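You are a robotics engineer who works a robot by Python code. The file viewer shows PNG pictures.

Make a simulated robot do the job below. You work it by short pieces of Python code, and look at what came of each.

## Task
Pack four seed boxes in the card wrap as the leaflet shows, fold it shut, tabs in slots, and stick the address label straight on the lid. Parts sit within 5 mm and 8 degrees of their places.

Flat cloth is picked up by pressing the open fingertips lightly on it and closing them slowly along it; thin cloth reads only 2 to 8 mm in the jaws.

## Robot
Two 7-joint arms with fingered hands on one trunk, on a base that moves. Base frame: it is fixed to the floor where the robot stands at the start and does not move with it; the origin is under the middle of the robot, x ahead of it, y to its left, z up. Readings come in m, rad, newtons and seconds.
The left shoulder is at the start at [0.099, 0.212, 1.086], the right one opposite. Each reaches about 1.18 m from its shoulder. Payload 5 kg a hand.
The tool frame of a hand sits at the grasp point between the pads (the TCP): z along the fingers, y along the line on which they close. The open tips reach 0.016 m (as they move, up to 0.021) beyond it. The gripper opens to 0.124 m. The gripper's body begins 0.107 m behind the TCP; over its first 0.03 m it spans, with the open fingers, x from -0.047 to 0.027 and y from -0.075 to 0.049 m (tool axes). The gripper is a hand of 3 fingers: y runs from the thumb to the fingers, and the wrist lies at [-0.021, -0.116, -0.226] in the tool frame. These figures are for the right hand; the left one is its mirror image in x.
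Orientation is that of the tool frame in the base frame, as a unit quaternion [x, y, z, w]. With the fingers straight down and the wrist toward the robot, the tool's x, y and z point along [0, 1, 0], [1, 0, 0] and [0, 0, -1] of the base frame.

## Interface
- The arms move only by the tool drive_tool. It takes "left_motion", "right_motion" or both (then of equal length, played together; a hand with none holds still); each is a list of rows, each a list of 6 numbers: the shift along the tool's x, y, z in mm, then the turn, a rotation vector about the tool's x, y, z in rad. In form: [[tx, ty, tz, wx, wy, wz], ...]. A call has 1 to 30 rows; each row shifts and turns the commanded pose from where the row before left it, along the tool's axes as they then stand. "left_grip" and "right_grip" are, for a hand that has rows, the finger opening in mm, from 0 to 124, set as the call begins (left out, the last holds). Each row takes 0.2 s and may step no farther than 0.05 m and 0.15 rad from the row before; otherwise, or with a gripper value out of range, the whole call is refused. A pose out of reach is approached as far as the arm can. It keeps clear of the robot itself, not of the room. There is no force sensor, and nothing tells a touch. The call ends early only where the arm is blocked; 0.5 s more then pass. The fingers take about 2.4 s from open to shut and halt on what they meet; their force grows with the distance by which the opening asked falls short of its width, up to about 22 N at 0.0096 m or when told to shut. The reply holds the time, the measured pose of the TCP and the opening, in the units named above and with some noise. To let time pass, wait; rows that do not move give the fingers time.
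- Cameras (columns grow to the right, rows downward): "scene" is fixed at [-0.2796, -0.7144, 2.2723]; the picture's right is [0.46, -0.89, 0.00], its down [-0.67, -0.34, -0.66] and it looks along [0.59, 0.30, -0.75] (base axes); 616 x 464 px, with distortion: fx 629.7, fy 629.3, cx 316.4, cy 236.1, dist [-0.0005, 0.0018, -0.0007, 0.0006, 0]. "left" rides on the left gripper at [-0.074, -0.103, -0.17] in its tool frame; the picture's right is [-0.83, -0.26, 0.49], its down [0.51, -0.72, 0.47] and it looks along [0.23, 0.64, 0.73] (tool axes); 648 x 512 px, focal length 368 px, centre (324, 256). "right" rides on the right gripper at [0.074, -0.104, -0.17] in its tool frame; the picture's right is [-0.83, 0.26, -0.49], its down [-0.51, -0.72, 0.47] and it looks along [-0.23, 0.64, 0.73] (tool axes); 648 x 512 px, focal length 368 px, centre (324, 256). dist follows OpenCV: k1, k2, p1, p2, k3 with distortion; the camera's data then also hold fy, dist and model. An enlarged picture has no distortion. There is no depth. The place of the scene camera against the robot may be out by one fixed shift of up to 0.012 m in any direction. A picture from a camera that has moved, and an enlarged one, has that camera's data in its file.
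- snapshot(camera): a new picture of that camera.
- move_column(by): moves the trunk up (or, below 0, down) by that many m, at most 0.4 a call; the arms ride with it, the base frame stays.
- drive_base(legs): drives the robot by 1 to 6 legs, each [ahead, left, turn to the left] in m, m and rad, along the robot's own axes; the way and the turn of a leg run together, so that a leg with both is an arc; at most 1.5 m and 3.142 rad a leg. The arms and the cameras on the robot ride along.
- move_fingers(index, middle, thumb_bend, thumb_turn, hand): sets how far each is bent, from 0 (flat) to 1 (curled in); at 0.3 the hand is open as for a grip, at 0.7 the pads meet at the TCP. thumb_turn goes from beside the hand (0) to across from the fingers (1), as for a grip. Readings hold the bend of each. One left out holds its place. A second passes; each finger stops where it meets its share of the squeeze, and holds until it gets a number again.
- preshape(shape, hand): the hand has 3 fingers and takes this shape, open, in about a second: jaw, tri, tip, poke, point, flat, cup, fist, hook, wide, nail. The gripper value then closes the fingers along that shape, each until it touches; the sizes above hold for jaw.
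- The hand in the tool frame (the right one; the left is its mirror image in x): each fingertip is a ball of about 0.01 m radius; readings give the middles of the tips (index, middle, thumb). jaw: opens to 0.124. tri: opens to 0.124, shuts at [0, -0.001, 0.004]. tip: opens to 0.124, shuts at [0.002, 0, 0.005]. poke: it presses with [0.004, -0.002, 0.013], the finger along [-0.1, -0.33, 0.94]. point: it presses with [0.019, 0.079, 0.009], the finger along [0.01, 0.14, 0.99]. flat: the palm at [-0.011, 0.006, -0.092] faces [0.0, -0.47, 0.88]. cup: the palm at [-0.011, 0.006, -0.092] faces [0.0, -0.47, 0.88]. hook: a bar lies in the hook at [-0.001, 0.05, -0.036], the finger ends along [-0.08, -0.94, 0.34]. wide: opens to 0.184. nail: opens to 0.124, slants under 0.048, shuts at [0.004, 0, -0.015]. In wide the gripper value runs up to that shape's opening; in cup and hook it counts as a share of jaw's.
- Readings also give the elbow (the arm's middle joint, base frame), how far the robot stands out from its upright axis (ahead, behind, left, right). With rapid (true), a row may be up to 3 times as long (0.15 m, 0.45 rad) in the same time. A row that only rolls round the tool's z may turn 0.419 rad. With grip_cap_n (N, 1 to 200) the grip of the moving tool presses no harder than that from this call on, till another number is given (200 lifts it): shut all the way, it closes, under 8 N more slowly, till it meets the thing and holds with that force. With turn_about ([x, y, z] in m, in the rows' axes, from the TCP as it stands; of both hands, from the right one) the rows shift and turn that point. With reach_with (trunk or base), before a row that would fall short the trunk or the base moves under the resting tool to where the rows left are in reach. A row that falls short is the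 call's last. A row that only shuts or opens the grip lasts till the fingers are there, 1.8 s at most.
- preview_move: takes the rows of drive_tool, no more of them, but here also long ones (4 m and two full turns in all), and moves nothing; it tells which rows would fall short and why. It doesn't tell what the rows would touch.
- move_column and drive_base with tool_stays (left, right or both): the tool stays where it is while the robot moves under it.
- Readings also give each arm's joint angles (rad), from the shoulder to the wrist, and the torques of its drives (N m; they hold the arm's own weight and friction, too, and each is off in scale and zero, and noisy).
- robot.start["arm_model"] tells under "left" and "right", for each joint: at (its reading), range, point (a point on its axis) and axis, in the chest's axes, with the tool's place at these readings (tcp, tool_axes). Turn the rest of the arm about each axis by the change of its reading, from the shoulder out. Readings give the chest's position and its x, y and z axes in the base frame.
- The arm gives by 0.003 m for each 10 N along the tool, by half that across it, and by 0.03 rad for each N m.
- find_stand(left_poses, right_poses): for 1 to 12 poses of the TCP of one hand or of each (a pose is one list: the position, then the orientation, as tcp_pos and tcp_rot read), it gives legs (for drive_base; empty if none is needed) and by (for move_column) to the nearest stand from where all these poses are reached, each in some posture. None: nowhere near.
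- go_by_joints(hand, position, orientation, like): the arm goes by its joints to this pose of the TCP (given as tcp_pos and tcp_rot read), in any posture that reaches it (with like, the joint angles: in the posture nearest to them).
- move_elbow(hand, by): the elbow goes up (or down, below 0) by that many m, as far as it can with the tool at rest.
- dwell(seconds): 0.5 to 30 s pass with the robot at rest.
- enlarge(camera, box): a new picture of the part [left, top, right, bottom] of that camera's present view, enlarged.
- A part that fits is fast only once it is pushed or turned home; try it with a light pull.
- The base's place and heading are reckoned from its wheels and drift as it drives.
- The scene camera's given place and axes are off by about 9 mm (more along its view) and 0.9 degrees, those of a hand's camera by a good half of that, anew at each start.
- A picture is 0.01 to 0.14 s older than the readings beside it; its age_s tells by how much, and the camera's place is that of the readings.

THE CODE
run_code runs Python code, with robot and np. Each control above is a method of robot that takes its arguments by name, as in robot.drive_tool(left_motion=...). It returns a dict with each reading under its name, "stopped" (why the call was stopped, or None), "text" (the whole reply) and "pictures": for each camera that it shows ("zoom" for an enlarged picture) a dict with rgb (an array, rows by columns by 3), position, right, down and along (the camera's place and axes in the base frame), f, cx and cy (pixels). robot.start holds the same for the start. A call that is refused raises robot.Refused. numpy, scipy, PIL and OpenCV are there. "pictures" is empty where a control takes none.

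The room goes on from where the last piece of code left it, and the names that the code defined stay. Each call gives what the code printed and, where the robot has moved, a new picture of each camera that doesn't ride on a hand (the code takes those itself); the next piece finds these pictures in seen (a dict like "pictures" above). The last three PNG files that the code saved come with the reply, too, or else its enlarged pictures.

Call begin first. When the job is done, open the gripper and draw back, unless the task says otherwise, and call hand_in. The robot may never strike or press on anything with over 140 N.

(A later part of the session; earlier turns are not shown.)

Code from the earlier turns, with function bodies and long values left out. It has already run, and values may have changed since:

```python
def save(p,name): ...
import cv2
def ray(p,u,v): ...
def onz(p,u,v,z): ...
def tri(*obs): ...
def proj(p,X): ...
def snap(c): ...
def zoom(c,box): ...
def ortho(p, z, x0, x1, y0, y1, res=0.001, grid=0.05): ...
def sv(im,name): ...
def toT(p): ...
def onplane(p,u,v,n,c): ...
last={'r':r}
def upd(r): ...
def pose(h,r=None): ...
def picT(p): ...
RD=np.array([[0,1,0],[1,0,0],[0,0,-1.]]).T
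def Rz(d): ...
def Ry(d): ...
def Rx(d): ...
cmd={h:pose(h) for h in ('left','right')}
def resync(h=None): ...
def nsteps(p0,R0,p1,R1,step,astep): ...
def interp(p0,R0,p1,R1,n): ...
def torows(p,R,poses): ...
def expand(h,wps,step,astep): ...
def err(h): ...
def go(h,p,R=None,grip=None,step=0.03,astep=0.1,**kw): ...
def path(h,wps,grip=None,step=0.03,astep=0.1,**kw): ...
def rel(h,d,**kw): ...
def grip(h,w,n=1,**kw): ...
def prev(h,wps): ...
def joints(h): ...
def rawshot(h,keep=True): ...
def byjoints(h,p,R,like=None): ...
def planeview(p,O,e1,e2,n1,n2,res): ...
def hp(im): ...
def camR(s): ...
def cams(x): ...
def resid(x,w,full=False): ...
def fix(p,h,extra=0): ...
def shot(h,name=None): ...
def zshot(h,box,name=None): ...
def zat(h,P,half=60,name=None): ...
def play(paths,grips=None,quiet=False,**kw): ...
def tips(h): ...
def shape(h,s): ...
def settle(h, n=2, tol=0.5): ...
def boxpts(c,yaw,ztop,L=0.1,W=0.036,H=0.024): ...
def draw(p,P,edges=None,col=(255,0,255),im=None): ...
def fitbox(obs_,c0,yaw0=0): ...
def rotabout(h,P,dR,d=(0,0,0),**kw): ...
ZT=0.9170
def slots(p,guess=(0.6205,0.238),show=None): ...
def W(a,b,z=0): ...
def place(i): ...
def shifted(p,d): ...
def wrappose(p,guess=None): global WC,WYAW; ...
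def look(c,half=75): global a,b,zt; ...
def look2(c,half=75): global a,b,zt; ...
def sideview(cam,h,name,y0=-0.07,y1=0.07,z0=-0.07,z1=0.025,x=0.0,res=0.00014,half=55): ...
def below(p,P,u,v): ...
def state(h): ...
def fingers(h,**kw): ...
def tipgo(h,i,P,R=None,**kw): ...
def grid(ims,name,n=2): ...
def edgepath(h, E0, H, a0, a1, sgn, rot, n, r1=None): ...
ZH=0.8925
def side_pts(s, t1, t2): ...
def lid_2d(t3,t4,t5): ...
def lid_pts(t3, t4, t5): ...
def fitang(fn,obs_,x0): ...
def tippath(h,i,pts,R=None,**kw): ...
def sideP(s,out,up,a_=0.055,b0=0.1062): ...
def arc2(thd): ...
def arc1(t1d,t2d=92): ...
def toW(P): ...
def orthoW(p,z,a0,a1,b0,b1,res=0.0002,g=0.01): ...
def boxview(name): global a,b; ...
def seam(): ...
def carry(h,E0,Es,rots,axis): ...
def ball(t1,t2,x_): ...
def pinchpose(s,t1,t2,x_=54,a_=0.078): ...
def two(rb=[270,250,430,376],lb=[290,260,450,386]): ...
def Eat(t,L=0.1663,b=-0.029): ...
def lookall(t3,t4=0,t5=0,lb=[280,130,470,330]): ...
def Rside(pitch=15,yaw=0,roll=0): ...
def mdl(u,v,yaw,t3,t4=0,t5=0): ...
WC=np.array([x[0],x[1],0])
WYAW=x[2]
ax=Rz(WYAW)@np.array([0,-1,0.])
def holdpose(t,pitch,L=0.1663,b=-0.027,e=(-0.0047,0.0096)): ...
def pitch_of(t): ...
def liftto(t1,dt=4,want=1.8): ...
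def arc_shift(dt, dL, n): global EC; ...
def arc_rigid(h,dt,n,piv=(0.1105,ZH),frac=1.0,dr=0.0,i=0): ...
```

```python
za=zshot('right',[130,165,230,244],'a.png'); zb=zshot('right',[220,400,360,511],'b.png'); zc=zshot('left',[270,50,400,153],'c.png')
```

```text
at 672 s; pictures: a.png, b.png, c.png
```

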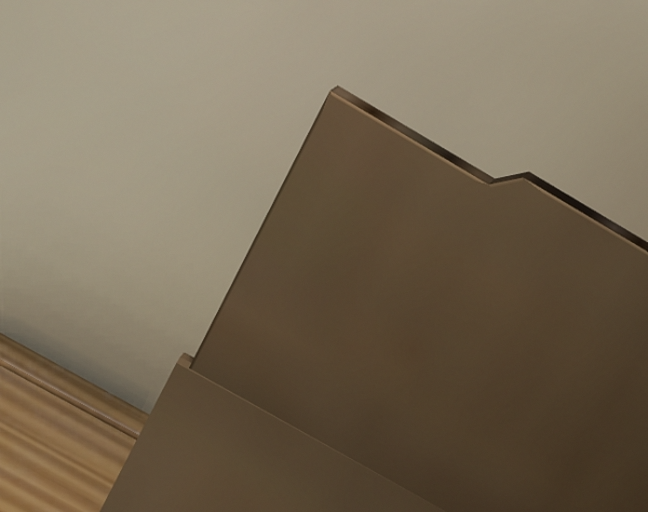

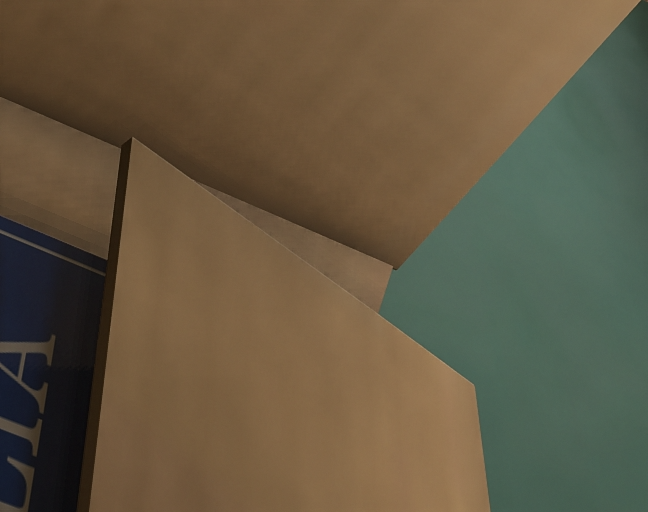

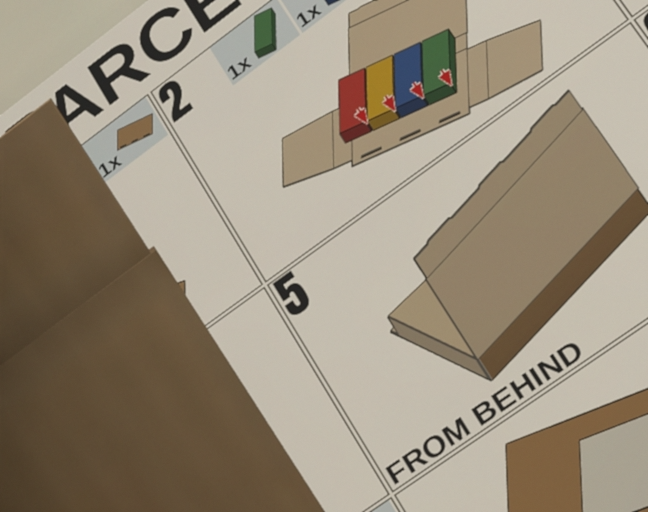

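```python
def lidm(t3,t4,t5,L4=110,L3=28.8):
    t=np.radians(np.cumsum([t3,t4,t5])); q=[np.array([0.1105,ZH])]
    for L,an in zip((L3/1000,L4/1000,0.0272),t): q.append(q[-1]+L*np.array([np.cos(an),np.sin(an)]))
    return np.array([W(qq[0],s*w,qq[1]) for qq,w in zip(q,(0.080,0.0815,0.0815,0.080)) for s in (1,-1)])
ob=[(za,6,(334,90)),(za,4,(181,358)),(zb,3,(397,268)),(zc,7,(51,99)),(zc,5,(153,248))]
fitang(lidm,ob,[70,25,4]); fitang(lidm,ob,[70,25,4,110,28.8])
print(toW(onz(zb,397,268,0.918)), toW(onz(zb,397,268,0.915)))
```

```text
angles [55.3157 44.1152  2.6703] res mm [ 1.5  3.3  1.4  2.9  0.9  4.2  2.  -3.   3.2 -2.6]
angles [ 46.3788  56.1141   0.3246 112.3654  31.634 ] res mm [ 1.4  3.1  1.3  2.7 -0.  -0.   1.6 -3.5  2.8 -3.1]
[ 0.1289 -0.0796  0.918 ] [ 0.1329 -0.0818  0.915 ]
at 672 s; pictures: none, as the robot has not moved
```

```python
arc_rigid('right',-14,7,frac=0.3,dr=0.001)
arc_rigid('right',-28,14,frac=1.0,dr=0.003)
pr,zl=lookall(28,24,2,lb=[200,40,520,330])
```

```text
ball t 74.8 r 159.8 Rtip [  2.6  31.9 -14.3] Ltip [-4.6  0.6  4. ] e [0.5 2.5 0.1] Lw [-0.018  -0.0289  0.895 ]
ball t 46.8 r 162.8 Rtip [  2.6  31.9 -14.3] Ltip [-5.8 -0.7  4.2] e [1.3 2.3 0.5] Lw [-0.0186 -0.0302  0.8947]
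at 677 s; pictures: scene, r.png, l.png, s.png
```

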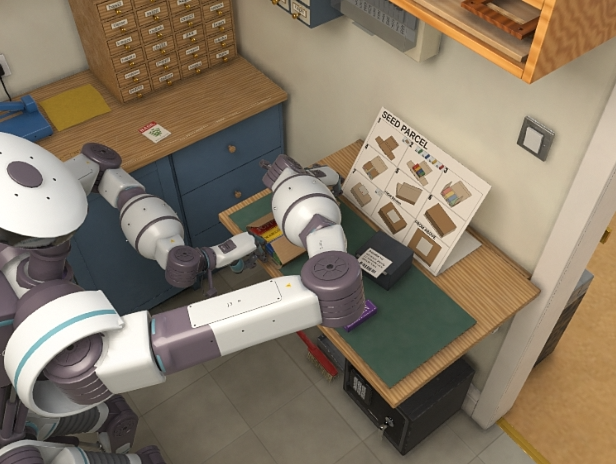

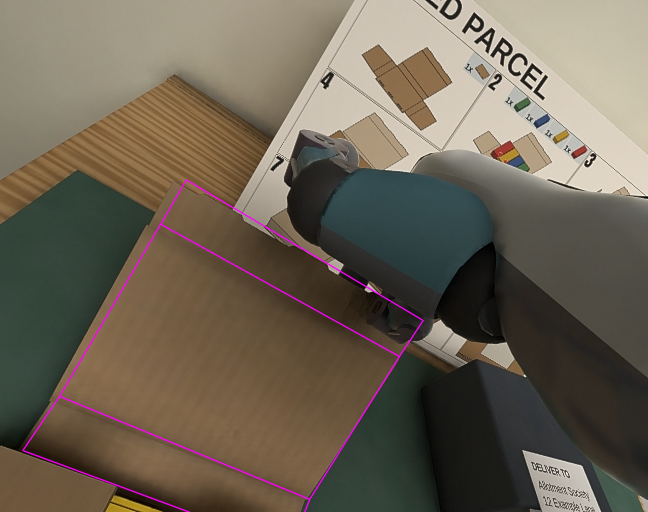

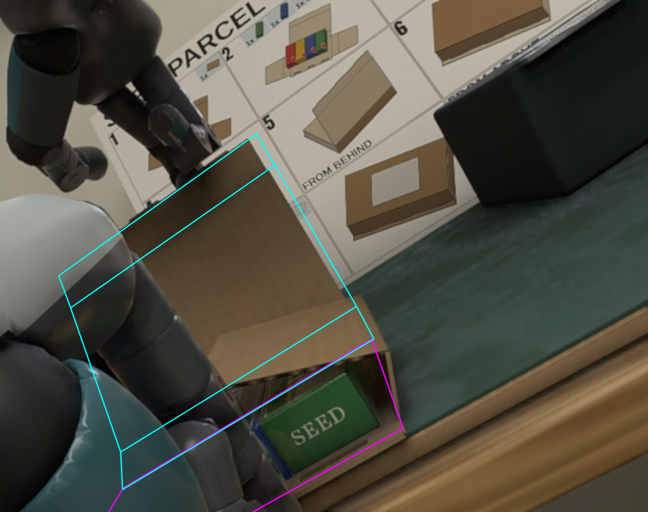

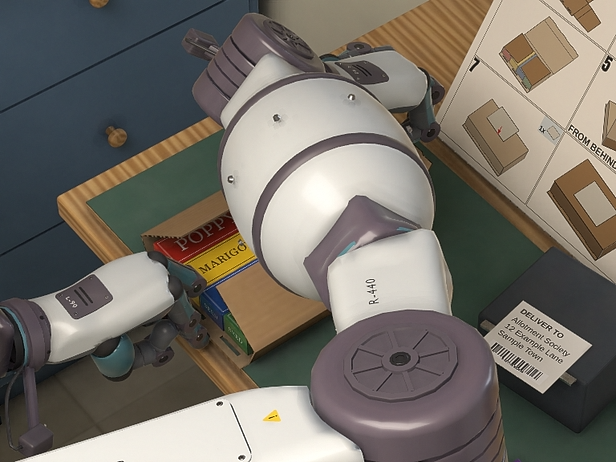

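```python
rel('right',[0.016,0,0.010],step=0.002)
rel('right',[0.0,0,0.05],step=0.01)
rel('left',[-0.02,0,0.004],step=0.004)
print(prev('right',[([0.68,0.06,1.10],Rz(50)@RD)]))
pr,zl=lookall(28,20,0,lb=[200,40,520,330])
```

```text
right at [0.8219 0.2068 1.0033] err [0.8 1.1 0.7] [ 0.2 -0.2 -0.2] w 0.0576
right at [0.8214 0.2089 1.0523] err [ 0.3  3.1 -0.3] [ 0.3 -0.2 -0.2] w 0.0576
left at [0.5726 0.2132 0.9015] err [ 0.2 -1.8 -2.4] [-0.  -0.2  0.1] w 0.0
every row is in reach
right fingertips at the last pose, as now bent (base frame): [[0.673, -0.206, 1.115], [0.648, -0.236, 1.157], [0.67, -0.154, 1.166]]
at 683 s; pictures: scene, r.png, l.png, s.png
```

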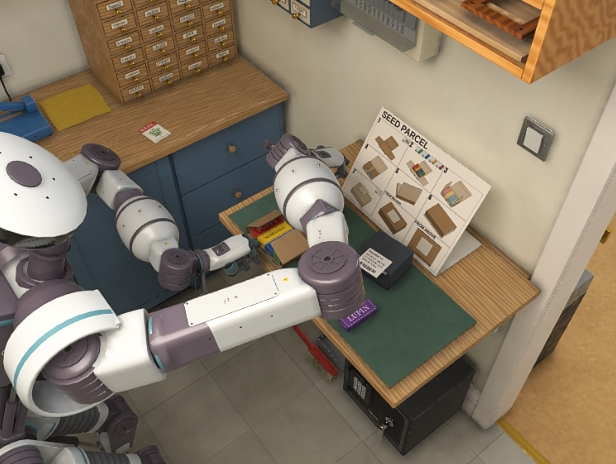

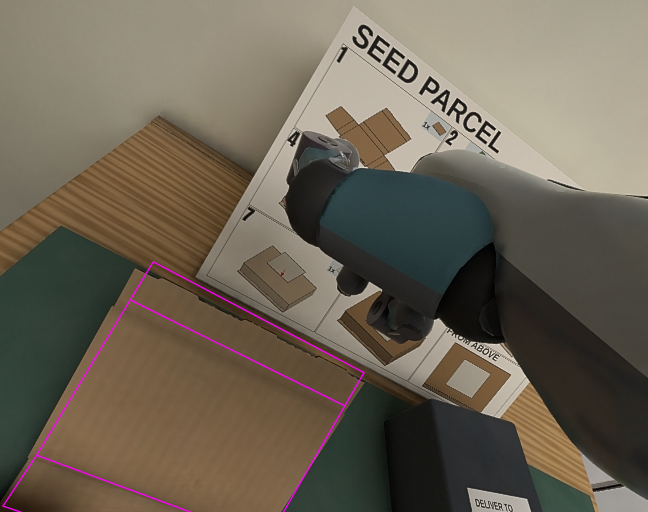

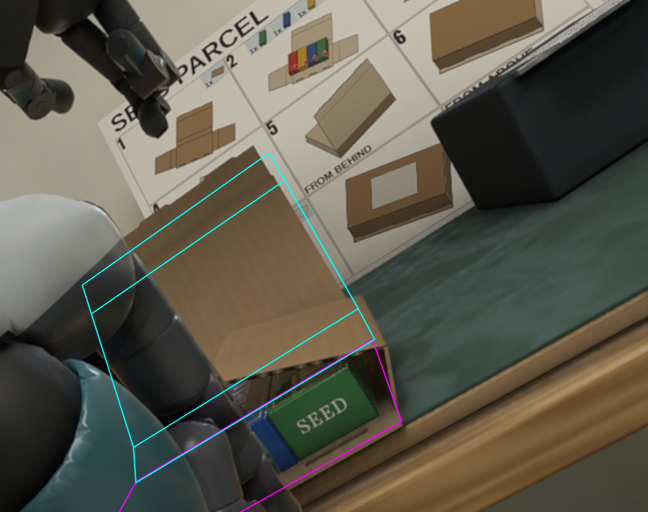

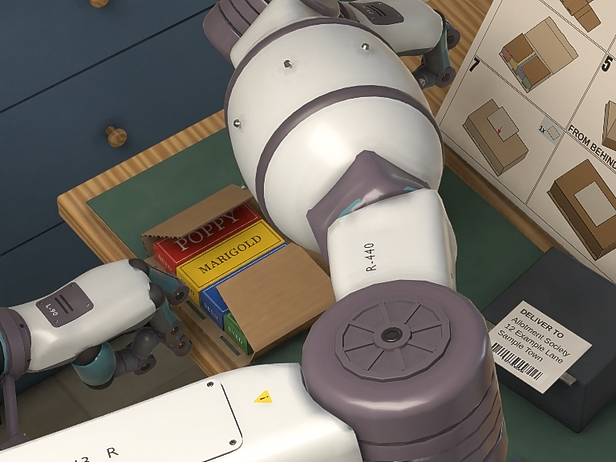

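```python
path('right',[([0.78,0.17,1.10],None),([0.66,0.06,1.08],Rz(50)@RD)])
shape('right','poke')
print(prev('left',[([0.575,0.26,0.95],None),([0.59,0.34,1.02],Rz(-20)@Ry(-20)@RD),([0.66,0.40,1.08],Rz(-50)@RD)]))
```

```text
right at [0.659  0.0631 1.0804] err [-1.   3.1  0.4] [ 0.3 -0.2 -0.1] w 0.0577
every row is in reach
left fingertips at the last pose, as now bent (base frame): [[0.76, 0.09, 1.075], [0.776, 0.099, 1.135], [0.756, 0.094, 1.129]]
at 687 s; pictures: scene
```

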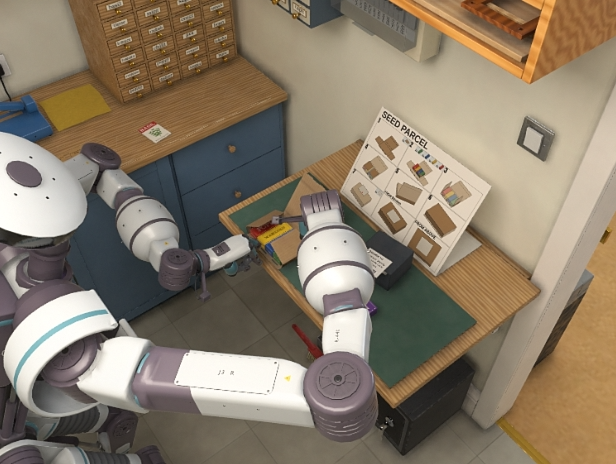

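```python
path('left',[([0.572,0.215,0.93],None),([0.575,0.26,0.97],None),([0.59,0.34,1.03],Rz(-20)@Ry(-20)@RD),([0.64,0.40,1.08],Rz(-50)@RD)],step=0.02)
pl=shot('left','l.png'); pr=shot('right','r.png')
zr=zat('right',W(0.05,0,0.91),130,'zr.png')
```

```text
left at [0.6403 0.3997 1.0795] err [ 0.3 -0.3 -0.5] [-0.1  0.1  0.2] w 0.0
at 691 s; pictures: scene, l.png, r.png, zr.png
```

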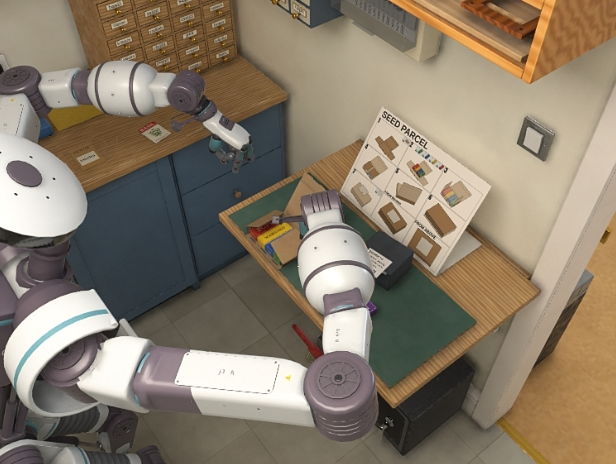

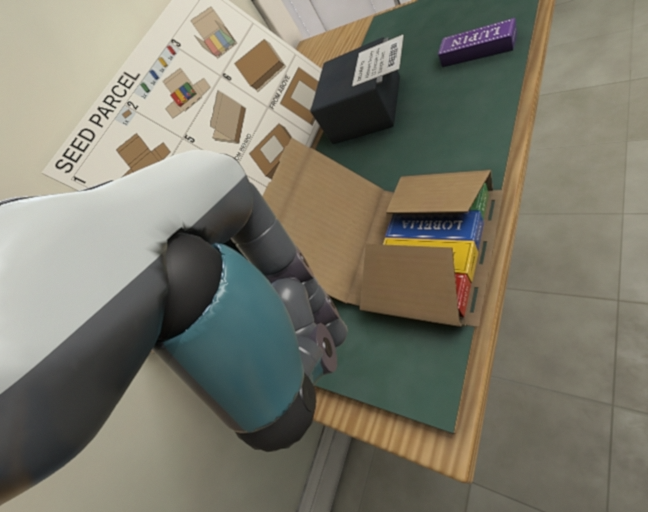

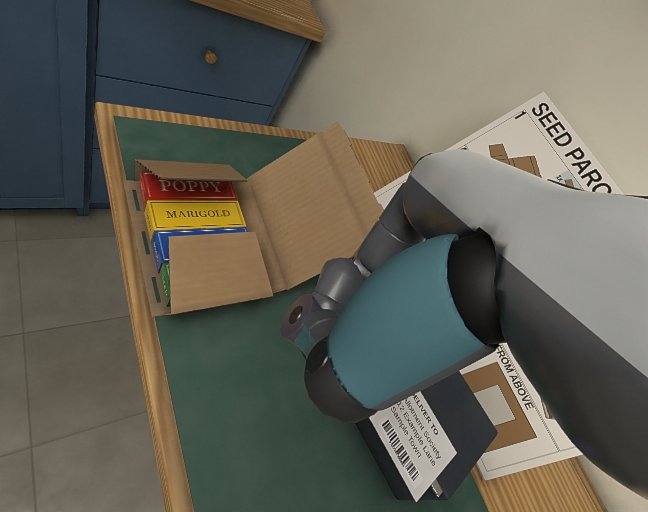

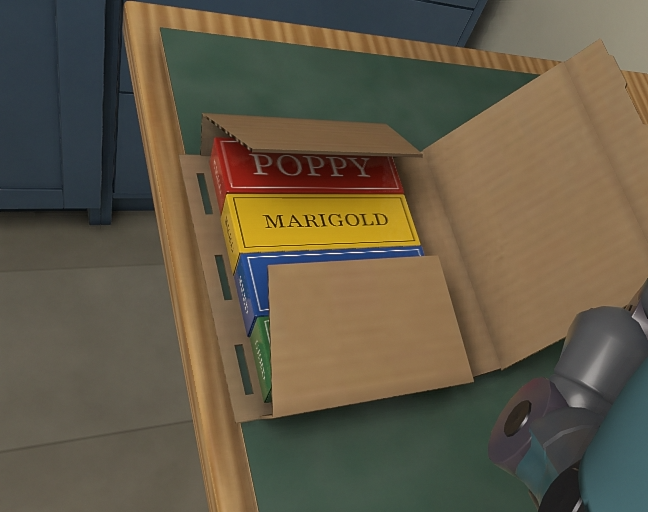

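```python
zl=zat('left',W(0.05,0,0.91),100,'zl.png')
wrappose(zl,(WC[0],WC[1])); WCl,WYl=WC.copy(),WYAW
wrappose(zr,(WC[0],WC[1]))
sv(orthoW(zr,ZT,-0.02,0.13,-0.09,0.09,res=0.00025),'o.png')
```

```text
wrap [0.6118 0.239  0.    ] 0.9483003460270177
wrap [0.6134 0.2387 0.    ] 0.8829014011116486
at 691 s; pictures: zl.png, o.png
```

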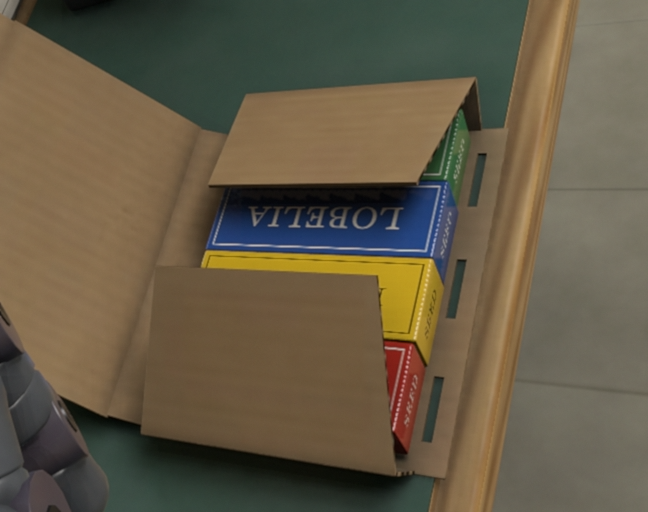

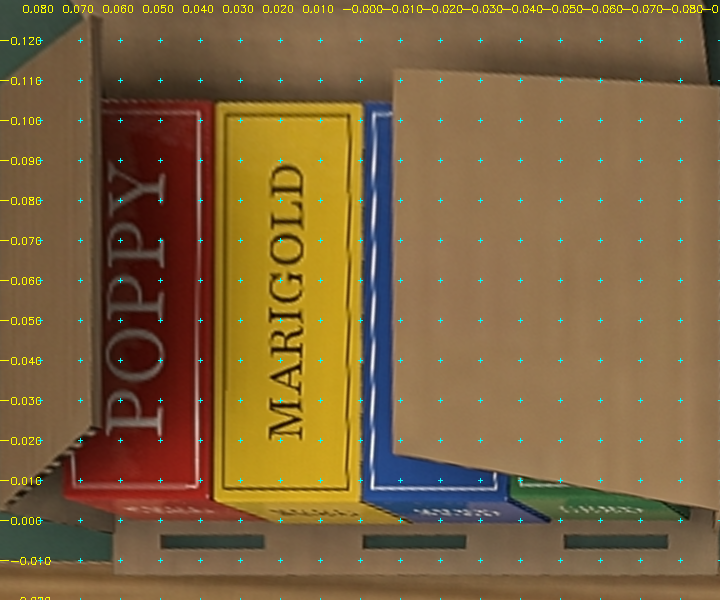

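```python
WC=(WC+WCl)/2; WYAW=(WYAW+WYl)/2; ax=Rz(WYAW)@np.array([0,-1,0.])
def sp(s):
    def f(t1,t2,L1=27,L2=71.5):
        t1,t2=np.radians([t1,t2]); h1=np.array([0.080,ZH]); h2=h1+L1/1000*np.array([np.cos(t1),np.sin(t1)]); tp=h2+L2/1000*np.array([np.cos(t1+t2),np.sin(t1+t2)])
        return np.array([W(a_,s*q[0],q[1]+0.0008) for q,aa in ((h1,(0.0025,0.1085)),(h2,(0.0025,0.1085)),(tp,(0.0105,0.1005))) for a_ in aa])
    return f
obR=[(zl,2,(476,77)),(zl,3,(246,94)),(zl,4,(420,183)),(zl,5,(209,185)),(zr,4,(269,265)),(zr,5,(438,256)),(zr,2,(274,416)),(zr,3,(473,381))]
obL=[(zl,4,(377,275)),(zl,5,(157,266)),(zl,2,(396,474)),(zl,3,(142,434)),(zr,2,(202,114)),(zr,3,(388,124)),(zr,4,(250,148)),(zr,5,(422,153))]
fitang(sp(-1),obR,[70,90]); fitang(sp(-1),obR,[70,90,27,71.5])
fitang(sp(1),obL,[70,80]); fitang(sp(1),obL,[70,80,27,71.5])
ob=[(zr,6,(600,40)),(zr,4,(563,63)),(zr,2,(421,154)),(zr,3,(502,368)),(zl,3,(202,129)),(zl,2,(107,416)),(zl,5,(10,18))]
fitang(lidm,ob,[27,23,2]); fitang(lidm,ob,[27,23,2,110,28.8])
```

```text
angles [67.5155 96.3452] res mm [-1.3 -1.  -1.3 -1.2 -2.3 -0.3 -1.1 -0.1 -1.5  0.7 -1.   0.1 -1.2  0.3  0.2 -0.2]
angles [66.8819 96.0503 25.8377 71.5595] res mm [-1.1  0.  -0.9 -0.2 -2.3 -0.3 -1.1 -0.2 -1.5  0.8 -0.9  0.2 -1.4  0.6 -0.3  0.1]
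angles [67.0455 77.66  ] res mm [-1.2 -0.2 -1.8 -0.6 -1.7 -0.4 -2.  -1.3 -0.9 -1.7 -1.9 -1.2  0.2  0.4 -0.2  0.7]
angles [66.3209 77.172  25.2349 71.7431] res mm [-1.2  0.3 -1.7 -0.2 -1.2 -0.1 -1.1 -1.  -1.   0.  -2.4  0.4  0.1  0.4 -0.5  0.7]
angles [20.5183 34.8985  2.1733] res mm [ 0.  -0.  -0.3 -0.3  1.4 -2.3 -0.3  1.3 -2.2 -0.5 -1.8  0.2  1.7  1.8]
angles [ 18.9896  36.4427   2.1865 112.1299  27.6591] res mm [ 0.7 -0.5  0.3 -0.8  0.2 -1.6 -1.5  1.8 -1.   0.2 -0.6  0.7  1.1  1.4]
at 691 s; pictures: none, as the robot has not moved
```

```python
Rb=Rz(60)@Ry(-42)@RD
Rl=Rz(-25)@Ry(-65)@RD
def tp(h,P,R,i=0): return (np.array(P)-R@np.array(last['r'][h+'_fingertips'][i]),R)
print(prev('right',[tp('right',W(0.045,-0.135,0.98),Rb),tp('right',W(0.045,-0.125,0.912),Rb),tp('right',W(0.045,-0.1085,0.910),Rb)]))
wl=[([0.60,0.36,1.04],Rz(-40)@Ry(-30)@RD),tp('left',W(-0.04,0.03,0.98),Rz(-30)@Ry(-55)@RD),tp('left',W(-0.03,-0.029,0.93),Rl),tp('left',W(0.016,-0.047,0.936),Rl),tp('left',W(0.018,-0.088,0.96),Rl)]
print(prev('left',wl)); joints('left'); joints('right')
```

```text
every row is in reach
right fingertips at the last pose, as now bent (base frame): [[0.656, -0.15, 0.91], [0.637, -0.186, 0.956], [0.629, -0.149, 0.951]]
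every row is in reach
left fingertips at the last pose, as now bent (base frame): [[0.638, -0.123, 0.959], [0.615, -0.069, 0.981], [0.603, -0.086, 0.977]]
left [2.004, 1.147, -1.47, 1.991, 1.641, -1.014, -0.052] elbow [0.2557 0.8026 1.2661]
right [2.251, 0.942, -1.775, 2.004, 1.546, -0.871, 0.253] elbow [ 0.3524 -0.4058  1.3302]
at 691 s; pictures: scene
```

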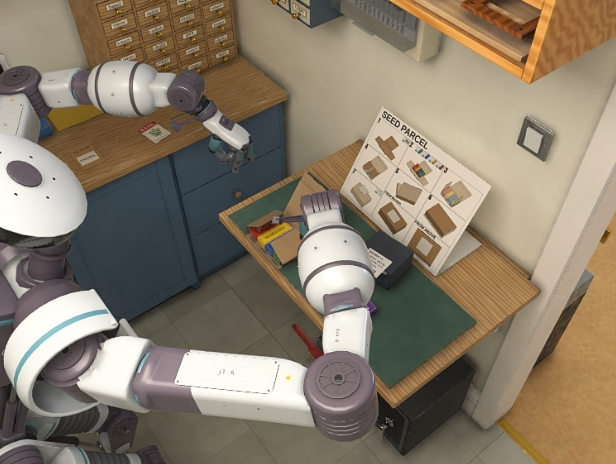

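```python
path('right',[tp('right',W(0.045,-0.135,0.98),Rb)],step=0.02); joints('right')
path('right',[tp('right',W(0.045,-0.120,0.925),Rb),tp('right',W(0.045,-0.1095,0.911),Rb)],step=0.006); joints('right'); print(toW(tips('right')[0]))
path('left',wl[:2],step=0.025); joints('left')
path('left',[tp('left',W(-0.035,-0.029,0.94),Rl)],step=0.015); joints('left'); print(toW(tips('left')[0]))
pl=shot('left','l.png'); pr=shot('right','r.png')
```

```text
right at [0.6678 0.1084 0.9863] err [0.6 3.4 1.1] [ 0.1 -0.1 -0. ] w 0.0002
right [2.026, 1.03, -2.023, 2.005, 1.314, 0.209, 0.066] elbow [ 0.3266 -0.4358  1.2532]
right at [0.6672 0.1352 0.9183] err [-0.3  4.   0.7] [ 0.  -0.1 -0.2] w 0.0002
right [1.85, 0.958, -1.948, 1.937, 1.426, 0.244, -0.133] elbow [ 0.3514 -0.4138  1.203 ]
[ 0.0448 -0.1055  0.9117]
left at [0.572  0.2732 0.9838] err [-0.4 -1.6  0.8] [-0.1 -0.1 -0.1] w 0.0
left [0.927, 1.145, -1.073, 2.375, -0.817, -0.607, 1.752] elbow [0.1522 0.8013 1.0725]
left at [0.5777 0.2138 0.9424] err [ 0.4 -2.2 -0. ] [ 0.2 -0.  -0.1] w 0.0
left [0.808, 0.909, -1.107, 2.255, -1.194, -0.752, 1.829] elbow [0.163  0.7375 0.9719]
[-0.0347 -0.0312  0.94  ]
at 701 s; pictures: scene, l.png, r.png
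```

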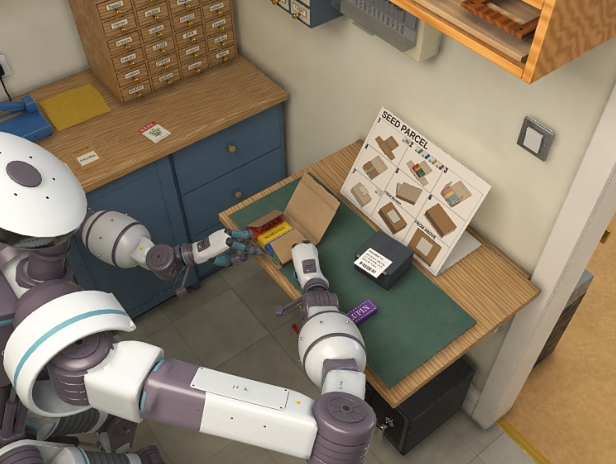

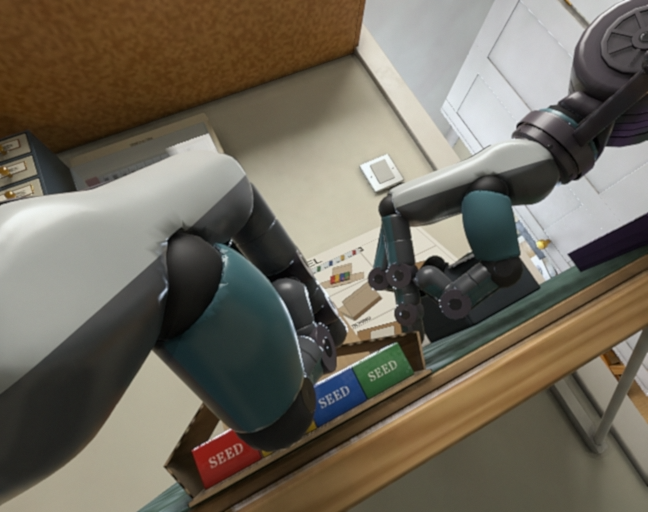

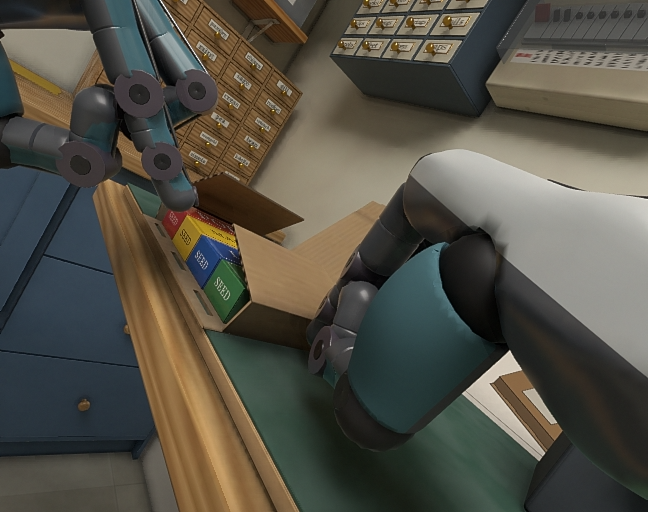

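```python
upd(robot.move_elbow(hand='left',by=0.09)); joints('left'); print(err('left'))
rel('right',[0,-0.003,0],step=0.001); print(toW(tips('right')[0]))
path('left',[tp('left',W(-0.02,-0.028,0.926),Rl),tp('left',W(-0.008,-0.028,0.925),Rl)],step=0.003); joints('left'); print(toW(tips('left')[0]))
zl=zshot('left',[300,280,460,406],'l.png'); zr=zshot('right',[150,170,350,350],'r.png')
```

```text
left [1.281, 0.963, -1.656, 2.253, -1.173, -1.038, 1.981] elbow [0.2544 0.752  1.0593]
(array([ 0.558 , -2.383 , -0.3094]), array([ 0.1033, -0.2527, -0.176 ]))
right at [0.6675 0.1319 0.9181] err [0.1 3.6 0.5] [ 0.  -0.1 -0.2] w 0.0002
[ 0.0497 -0.1039  0.9153]
left at [0.6044 0.2166 0.9257] err [ 0.1 -0.8 -1.7] [ 0.2 -0.1 -0.1] w 0.0
left [1.295, 0.939, -1.653, 2.18, -1.185, -1.012, 2.032] elbow [0.2643 0.744  1.0526]
[-0.0079 -0.0288  0.9233]
at 707 s; pictures: scene, l.png, r.png
```

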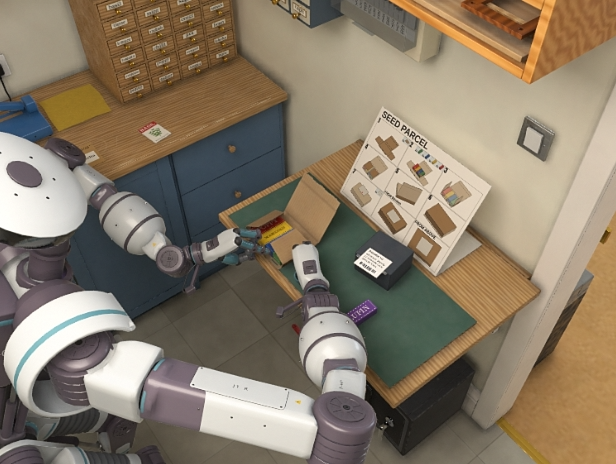

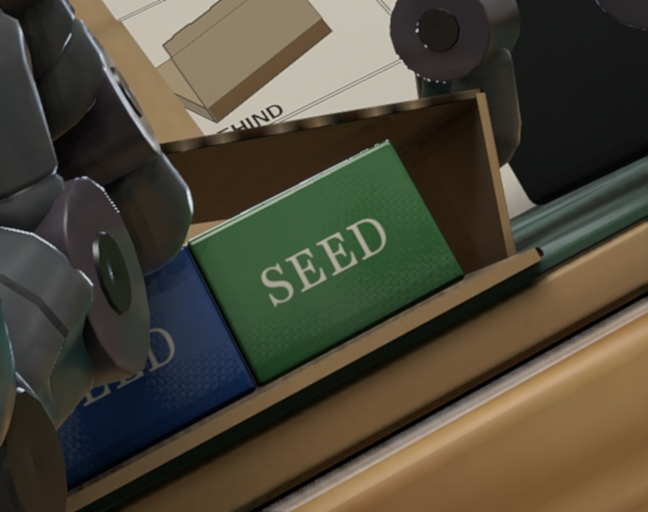

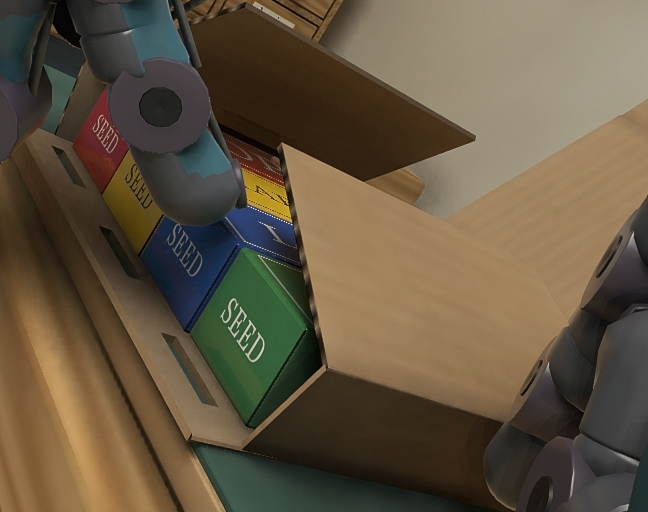

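```python
state('right')
rel('right',[0,-0.004,-0.004],step=0.001); print(toW(tips('right')[0]))
path('left',[tp('left',W(-0.003,-0.029,0.928),Rl),tp('left',W(0.003,-0.029,0.9315),Rl),tp('left',W(0.010,-0.031,0.936),Rl),tp('left',W(0.014,-0.038,0.937),Rl)],step=0.0015); print(toW(tips('left')[0])); state('left')
zl=zshot('left',[300,260,480,406],'l.png'); zr=zshot('right',[150,150,370,350],'r.png')
```

```text
[0.6674 0.1319 0.9181] e [0.  3.7 0.5] tq [32.42, 3.79, 16.13, 2.9, 0.52, 2.02, 0.3] tips [[5.0, -0.7, 3.1], [-13.1, -4.0, -56.6], [8.6, -5.4, -49.5]]
right at [0.6672 0.128  0.9136] err [-0.2  3.7 -0. ] [ 0.  -0.1 -0.2] w 0.0002
[ 0.0494 -0.1078  0.9108]
left at [0.6261 0.2069 0.9365] err [-0.3 -0.9 -2.9] [ 0.2 -0.1 -0.1] w 0.0
[ 0.0136 -0.0389  0.9341]
[0.6261 0.2069 0.9365] e [-0.3 -0.9 -2.9] tq [34.57, 6.54, 21.23, 10.7, -1.46, -0.2, 0.41] tips [[-5.8, -0.7, 4.2], [13.3, -4.2, -56.3], [-8.0, -5.0, -50.1]]
at 713 s; pictures: scene, l.png, r.png
```

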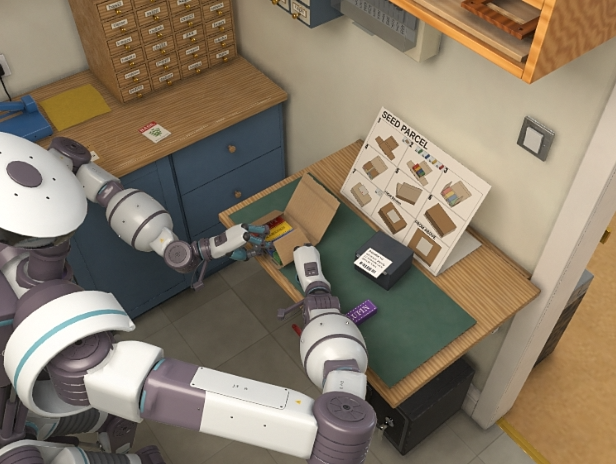

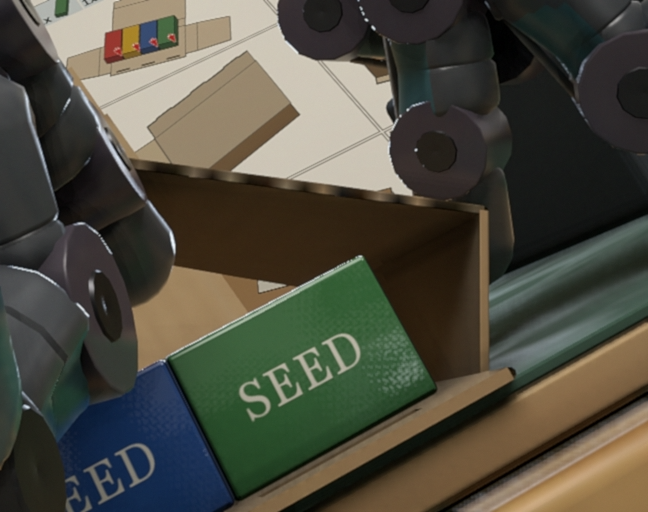

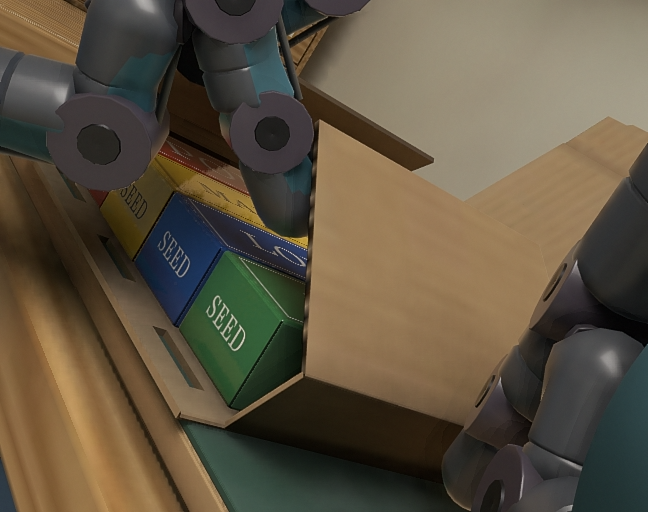

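```python
path('left',[tp('left',W(0.017,-0.050,0.943),Rl),tp('left',W(0.021,-0.063,0.952),Rl)],step=0.002); print(toW(tips('left')[0])); state('left'); state('right')
zl=zshot('left',[290,240,500,406],'l.png'); zr=zshot('right',[150,130,390,350],'r.png')
```

```text
left at [0.6326 0.1816 0.9531] err [-1.3 -1.3 -1.3] [ 0.2 -0.1 -0.1] w 0.0
[ 0.0203 -0.0641  0.9522]
[0.6326 0.1816 0.9531] e [-1.3 -1.3 -1.3] tq [35.73, 5.87, 21.22, 10.03, -1.52, 0.07, 0.31] tips [[-5.4, 0.9, 4.0], [13.3, -4.2, -56.3], [-8.5, -4.5, -50.2]]
[0.6671 0.1281 0.9135] e [-0.3  3.8 -0.1] tq [32.71, 4.12, 15.97, 3.01, 0.43, 2.06, 0.37] tips [[5.0, -0.7, 3.1], [-13.1, -4.0, -56.6], [8.6, -5.4, -49.5]]
at 716 s; pictures: scene, l.png, r.png
```

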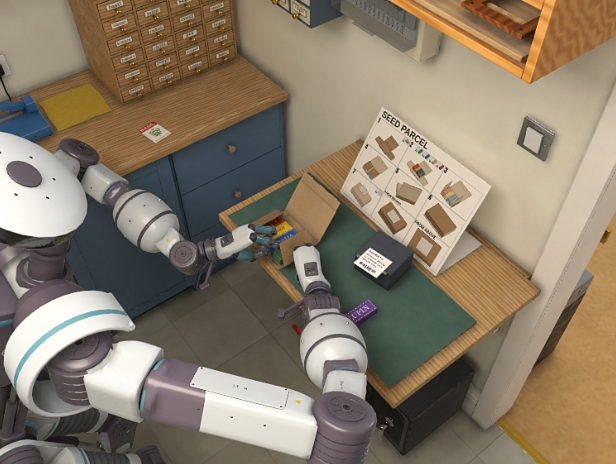

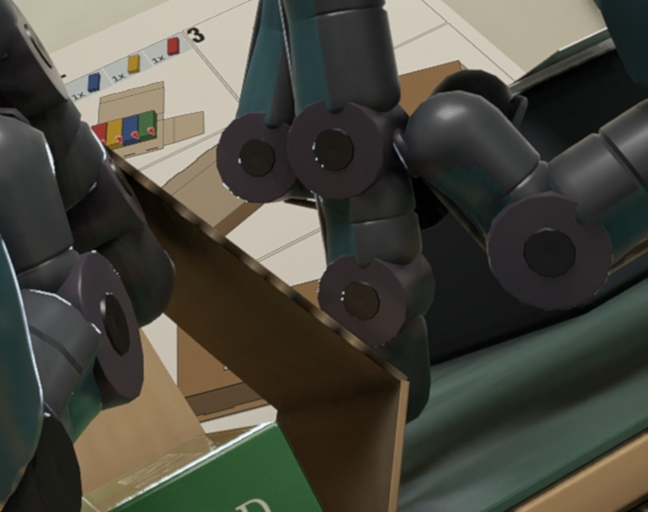

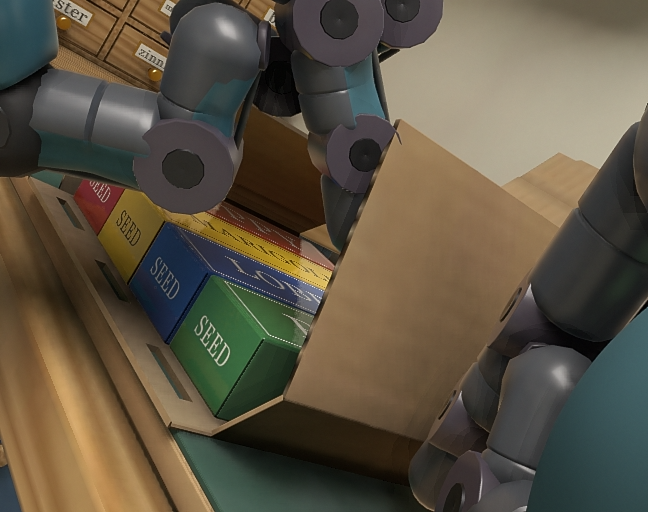

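```python
def frontv(p,a=0.004,b0=-0.13,b1=0.0,z0=0.885,z1=1.0,res=0.0002,g=0.01):
    bs=np.arange(b1,b0,-res); zs=np.arange(z1,z0,-res); B,Z=np.meshgrid(bs,zs)
    P=WC+np.stack([np.full(B.size,a),B.ravel(),Z.ravel()],1)@Rz(WYAW).T
    uv=proj(p,P).astype(np.float32)
    im=np.ascontiguousarray(cv2.remap(np.asarray(p['rgb']).astype(np.uint8),uv[:,0].reshape(B.shape),uv[:,1].reshape(B.shape),cv2.INTER_CUBIC))
    for z_ in np.arange(np.ceil(z0/g)*g,z1,g):
        r=int(round((z1-z_)/res)); cv2.putText(im,'%d'%round(z_*1000),(2,r+4),0,0.35,(255,255,0),1)
        for b in np.arange(np.ceil(b0/g)*g,b1,g): cv2.drawMarker(im,(int(round((b1-b)/res)),r),(0,255,255),cv2.MARKER_CROSS,5,1)
    for b in np.arange(np.ceil(b0/g)*g,b1,g): cv2.putText(im,'%d'%round(b*1000),(int(round((b1-b)/res))-12,12),0,0.35,(255,255,0),1)
    return im
def ona(p,u,v,a):
    o,d=ray(p,u,v); o=toW(o); d=Rz(-WYAW)@d; return o+d*(a-o[0])/d[0]
def sideang(p,h1,h2,tip,s):
    A=ona(p,*h1,0.0025);B=ona(p,*h2,0.0025);C=ona(p,*tip,0.0105)
    t1=np.degrees(np.arctan2(B[2]-A[2],s*(B[1]-A[1]))); ph=np.degrees(np.arctan2(C[2]-B[2],s*(C[1]-B[1])))%360
    print('h1',A,'h2',B,'tip',C,'t1 %.1f t2 %.1f phi %.1f'%(t1,ph-t1,ph))
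sideang(zr,(218,433),(286,399),(399,120),-1)
zl=zshot('left',[290,260,540,458],'l0.png')
sv(frontv(zl),'l.png')
```

```text
h1 [ 0.0025 -0.0823  0.8944] h2 [ 0.0025 -0.097   0.9135] tip [ 0.0105 -0.0667  0.9788] t1 52.4 t2 62.4 phi 114.9
at 716 s; pictures: l0.png, l.png
```

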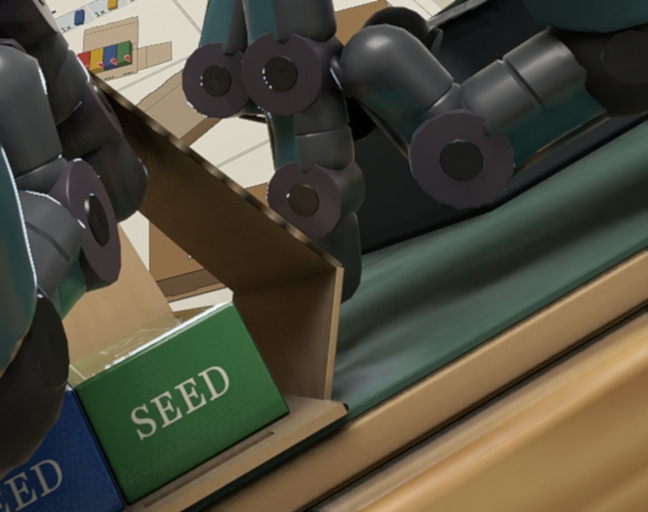

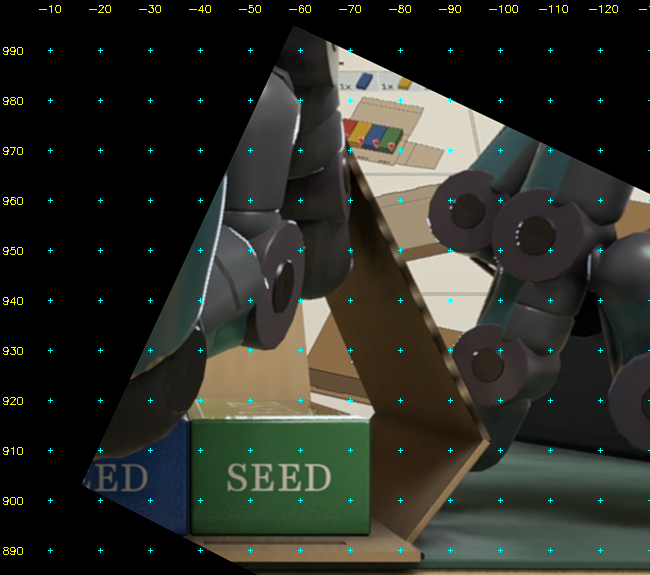

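```python
path('left',[tp('left',W(0.023,-0.075,0.956),Rl),tp('left',W(0.024,-0.086,0.957),Rl)],step=0.002); print(toW(tips('left')[0])); state('left'); state('right')
zl=zshot('left',[250,230,540,459]); sv(frontv(zl),'l.png'); zr=zshot('right',[150,130,390,350],'r.png')
```

```text
left at [0.6368 0.1563 0.9565] err [ 0.2 -3.5 -1.4] [ 0.2 -0.1 -0.1] w 0.0
[ 0.023  -0.0891  0.9551]
[0.6368 0.1563 0.9565] e [ 0.2 -3.5 -1.4] tq [38.16, 5.83, 20.55, 10.3, -1.52, 0.05, 0.5] tips [[-5.5, -0.1, 3.1], [13.3, -4.2, -56.3], [-8.5, -4.5, -50.2]]
[0.6671 0.1278 0.9135] e [-0.3  3.5 -0.1] tq [32.18, 3.08, 16.2, 2.98, 0.42, 2.14, 0.38] tips [[4.8, 0.9, 3.6], [-13.1, -4.0, -56.6], [8.6, -5.4, -49.5]]
at 720 s; pictures: scene, l.png, r.png
```

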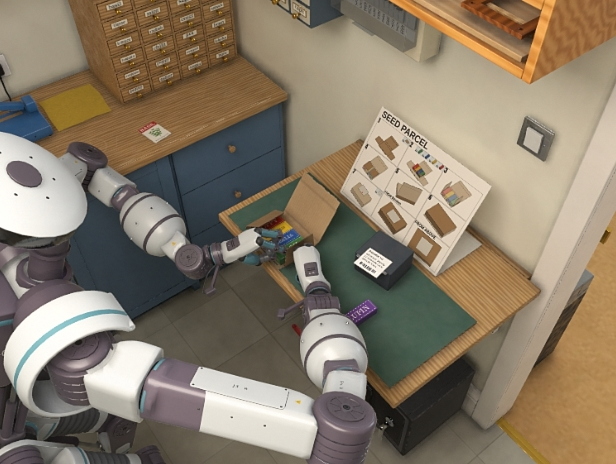

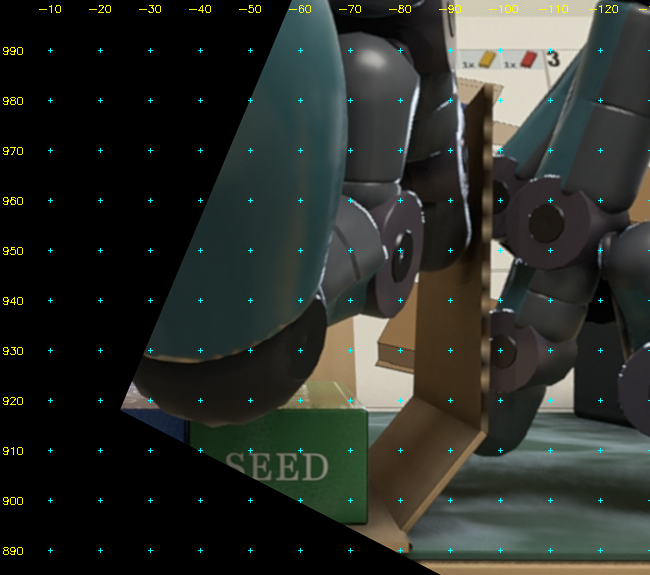

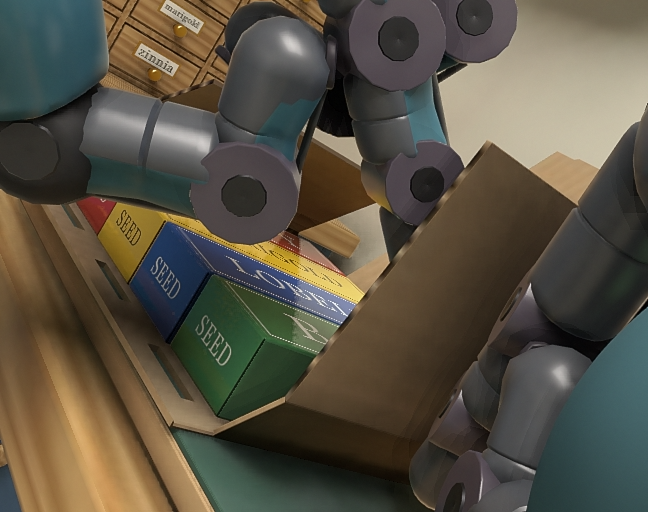

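```python
path('left',[tp('left',W(0.021,-0.063,0.953),Rl),tp('left',W(0.016,-0.040,0.946),Rl),tp('left',W(0.008,-0.028,0.944),Rl),tp('left',W(-0.03,-0.022,0.945),Rl)],step=0.003)
upd(robot.dwell(seconds=1))
zl=zshot('left',[290,260,480,410]); sv(frontv(zl),'l.png'); zr=zshot('right',[150,150,370,350],'r.png')
```

```text
left at [0.5821 0.2183 0.9448] err [-0.6 -4.2 -1.6] [ 0.2 -0.2 -0.2] w 0.0
at 728 s; pictures: scene, l.png, r.png
```

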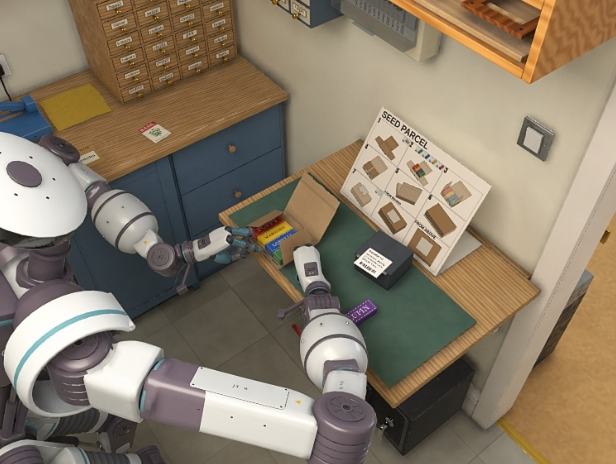

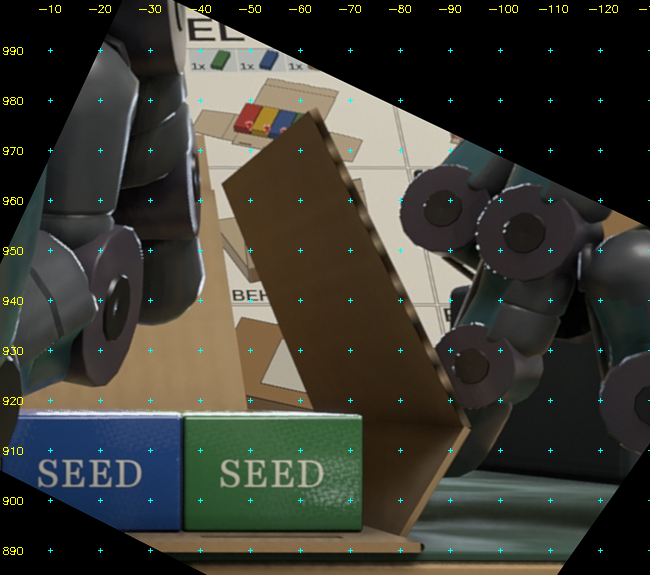

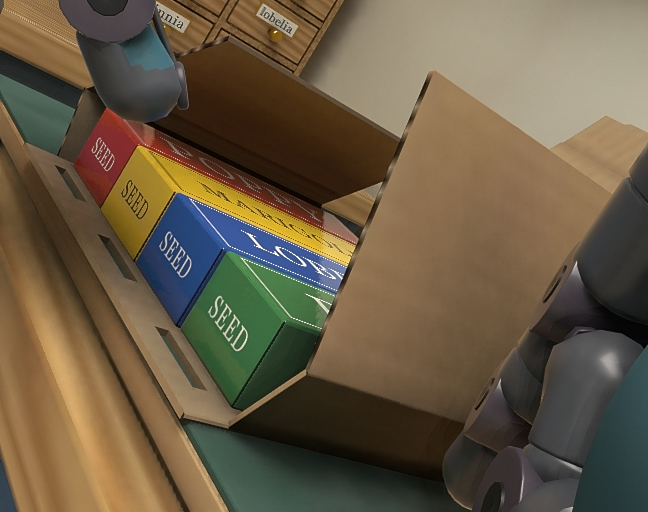

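```python
sideang(zr,(229,428),(306,372),(432,71),-1)
upd(robot.dwell(seconds=15))
zr=zshot('right',[150,150,370,350],'r.png')
Rbl=Rz(-60)@Ry(-42)@RD
wl=[tp('left',W(-0.04,0.05,0.97),Rz(-35)@Ry(-55)@RD),tp('left',W(-0.02,0.135,0.97),Rbl),tp('left',W(0.05,0.125,0.93),Rbl),tp('left',W(0.05,0.095,0.911),Rbl)]
print(prev('left',wl))
```

```text
h1 [ 0.0025 -0.0819  0.8931] h2 [ 0.0025 -0.0941  0.9153] tip [ 0.0105 -0.065   0.9806] t1 61.1 t2 52.8 phi 114.0
every row is in reach
left fingertips at the last pose, as now bent (base frame): [[0.738, 0.031, 0.91], [0.752, 0.076, 0.952], [0.731, 0.07, 0.947]]
at 743 s; pictures: scene, r.png
```

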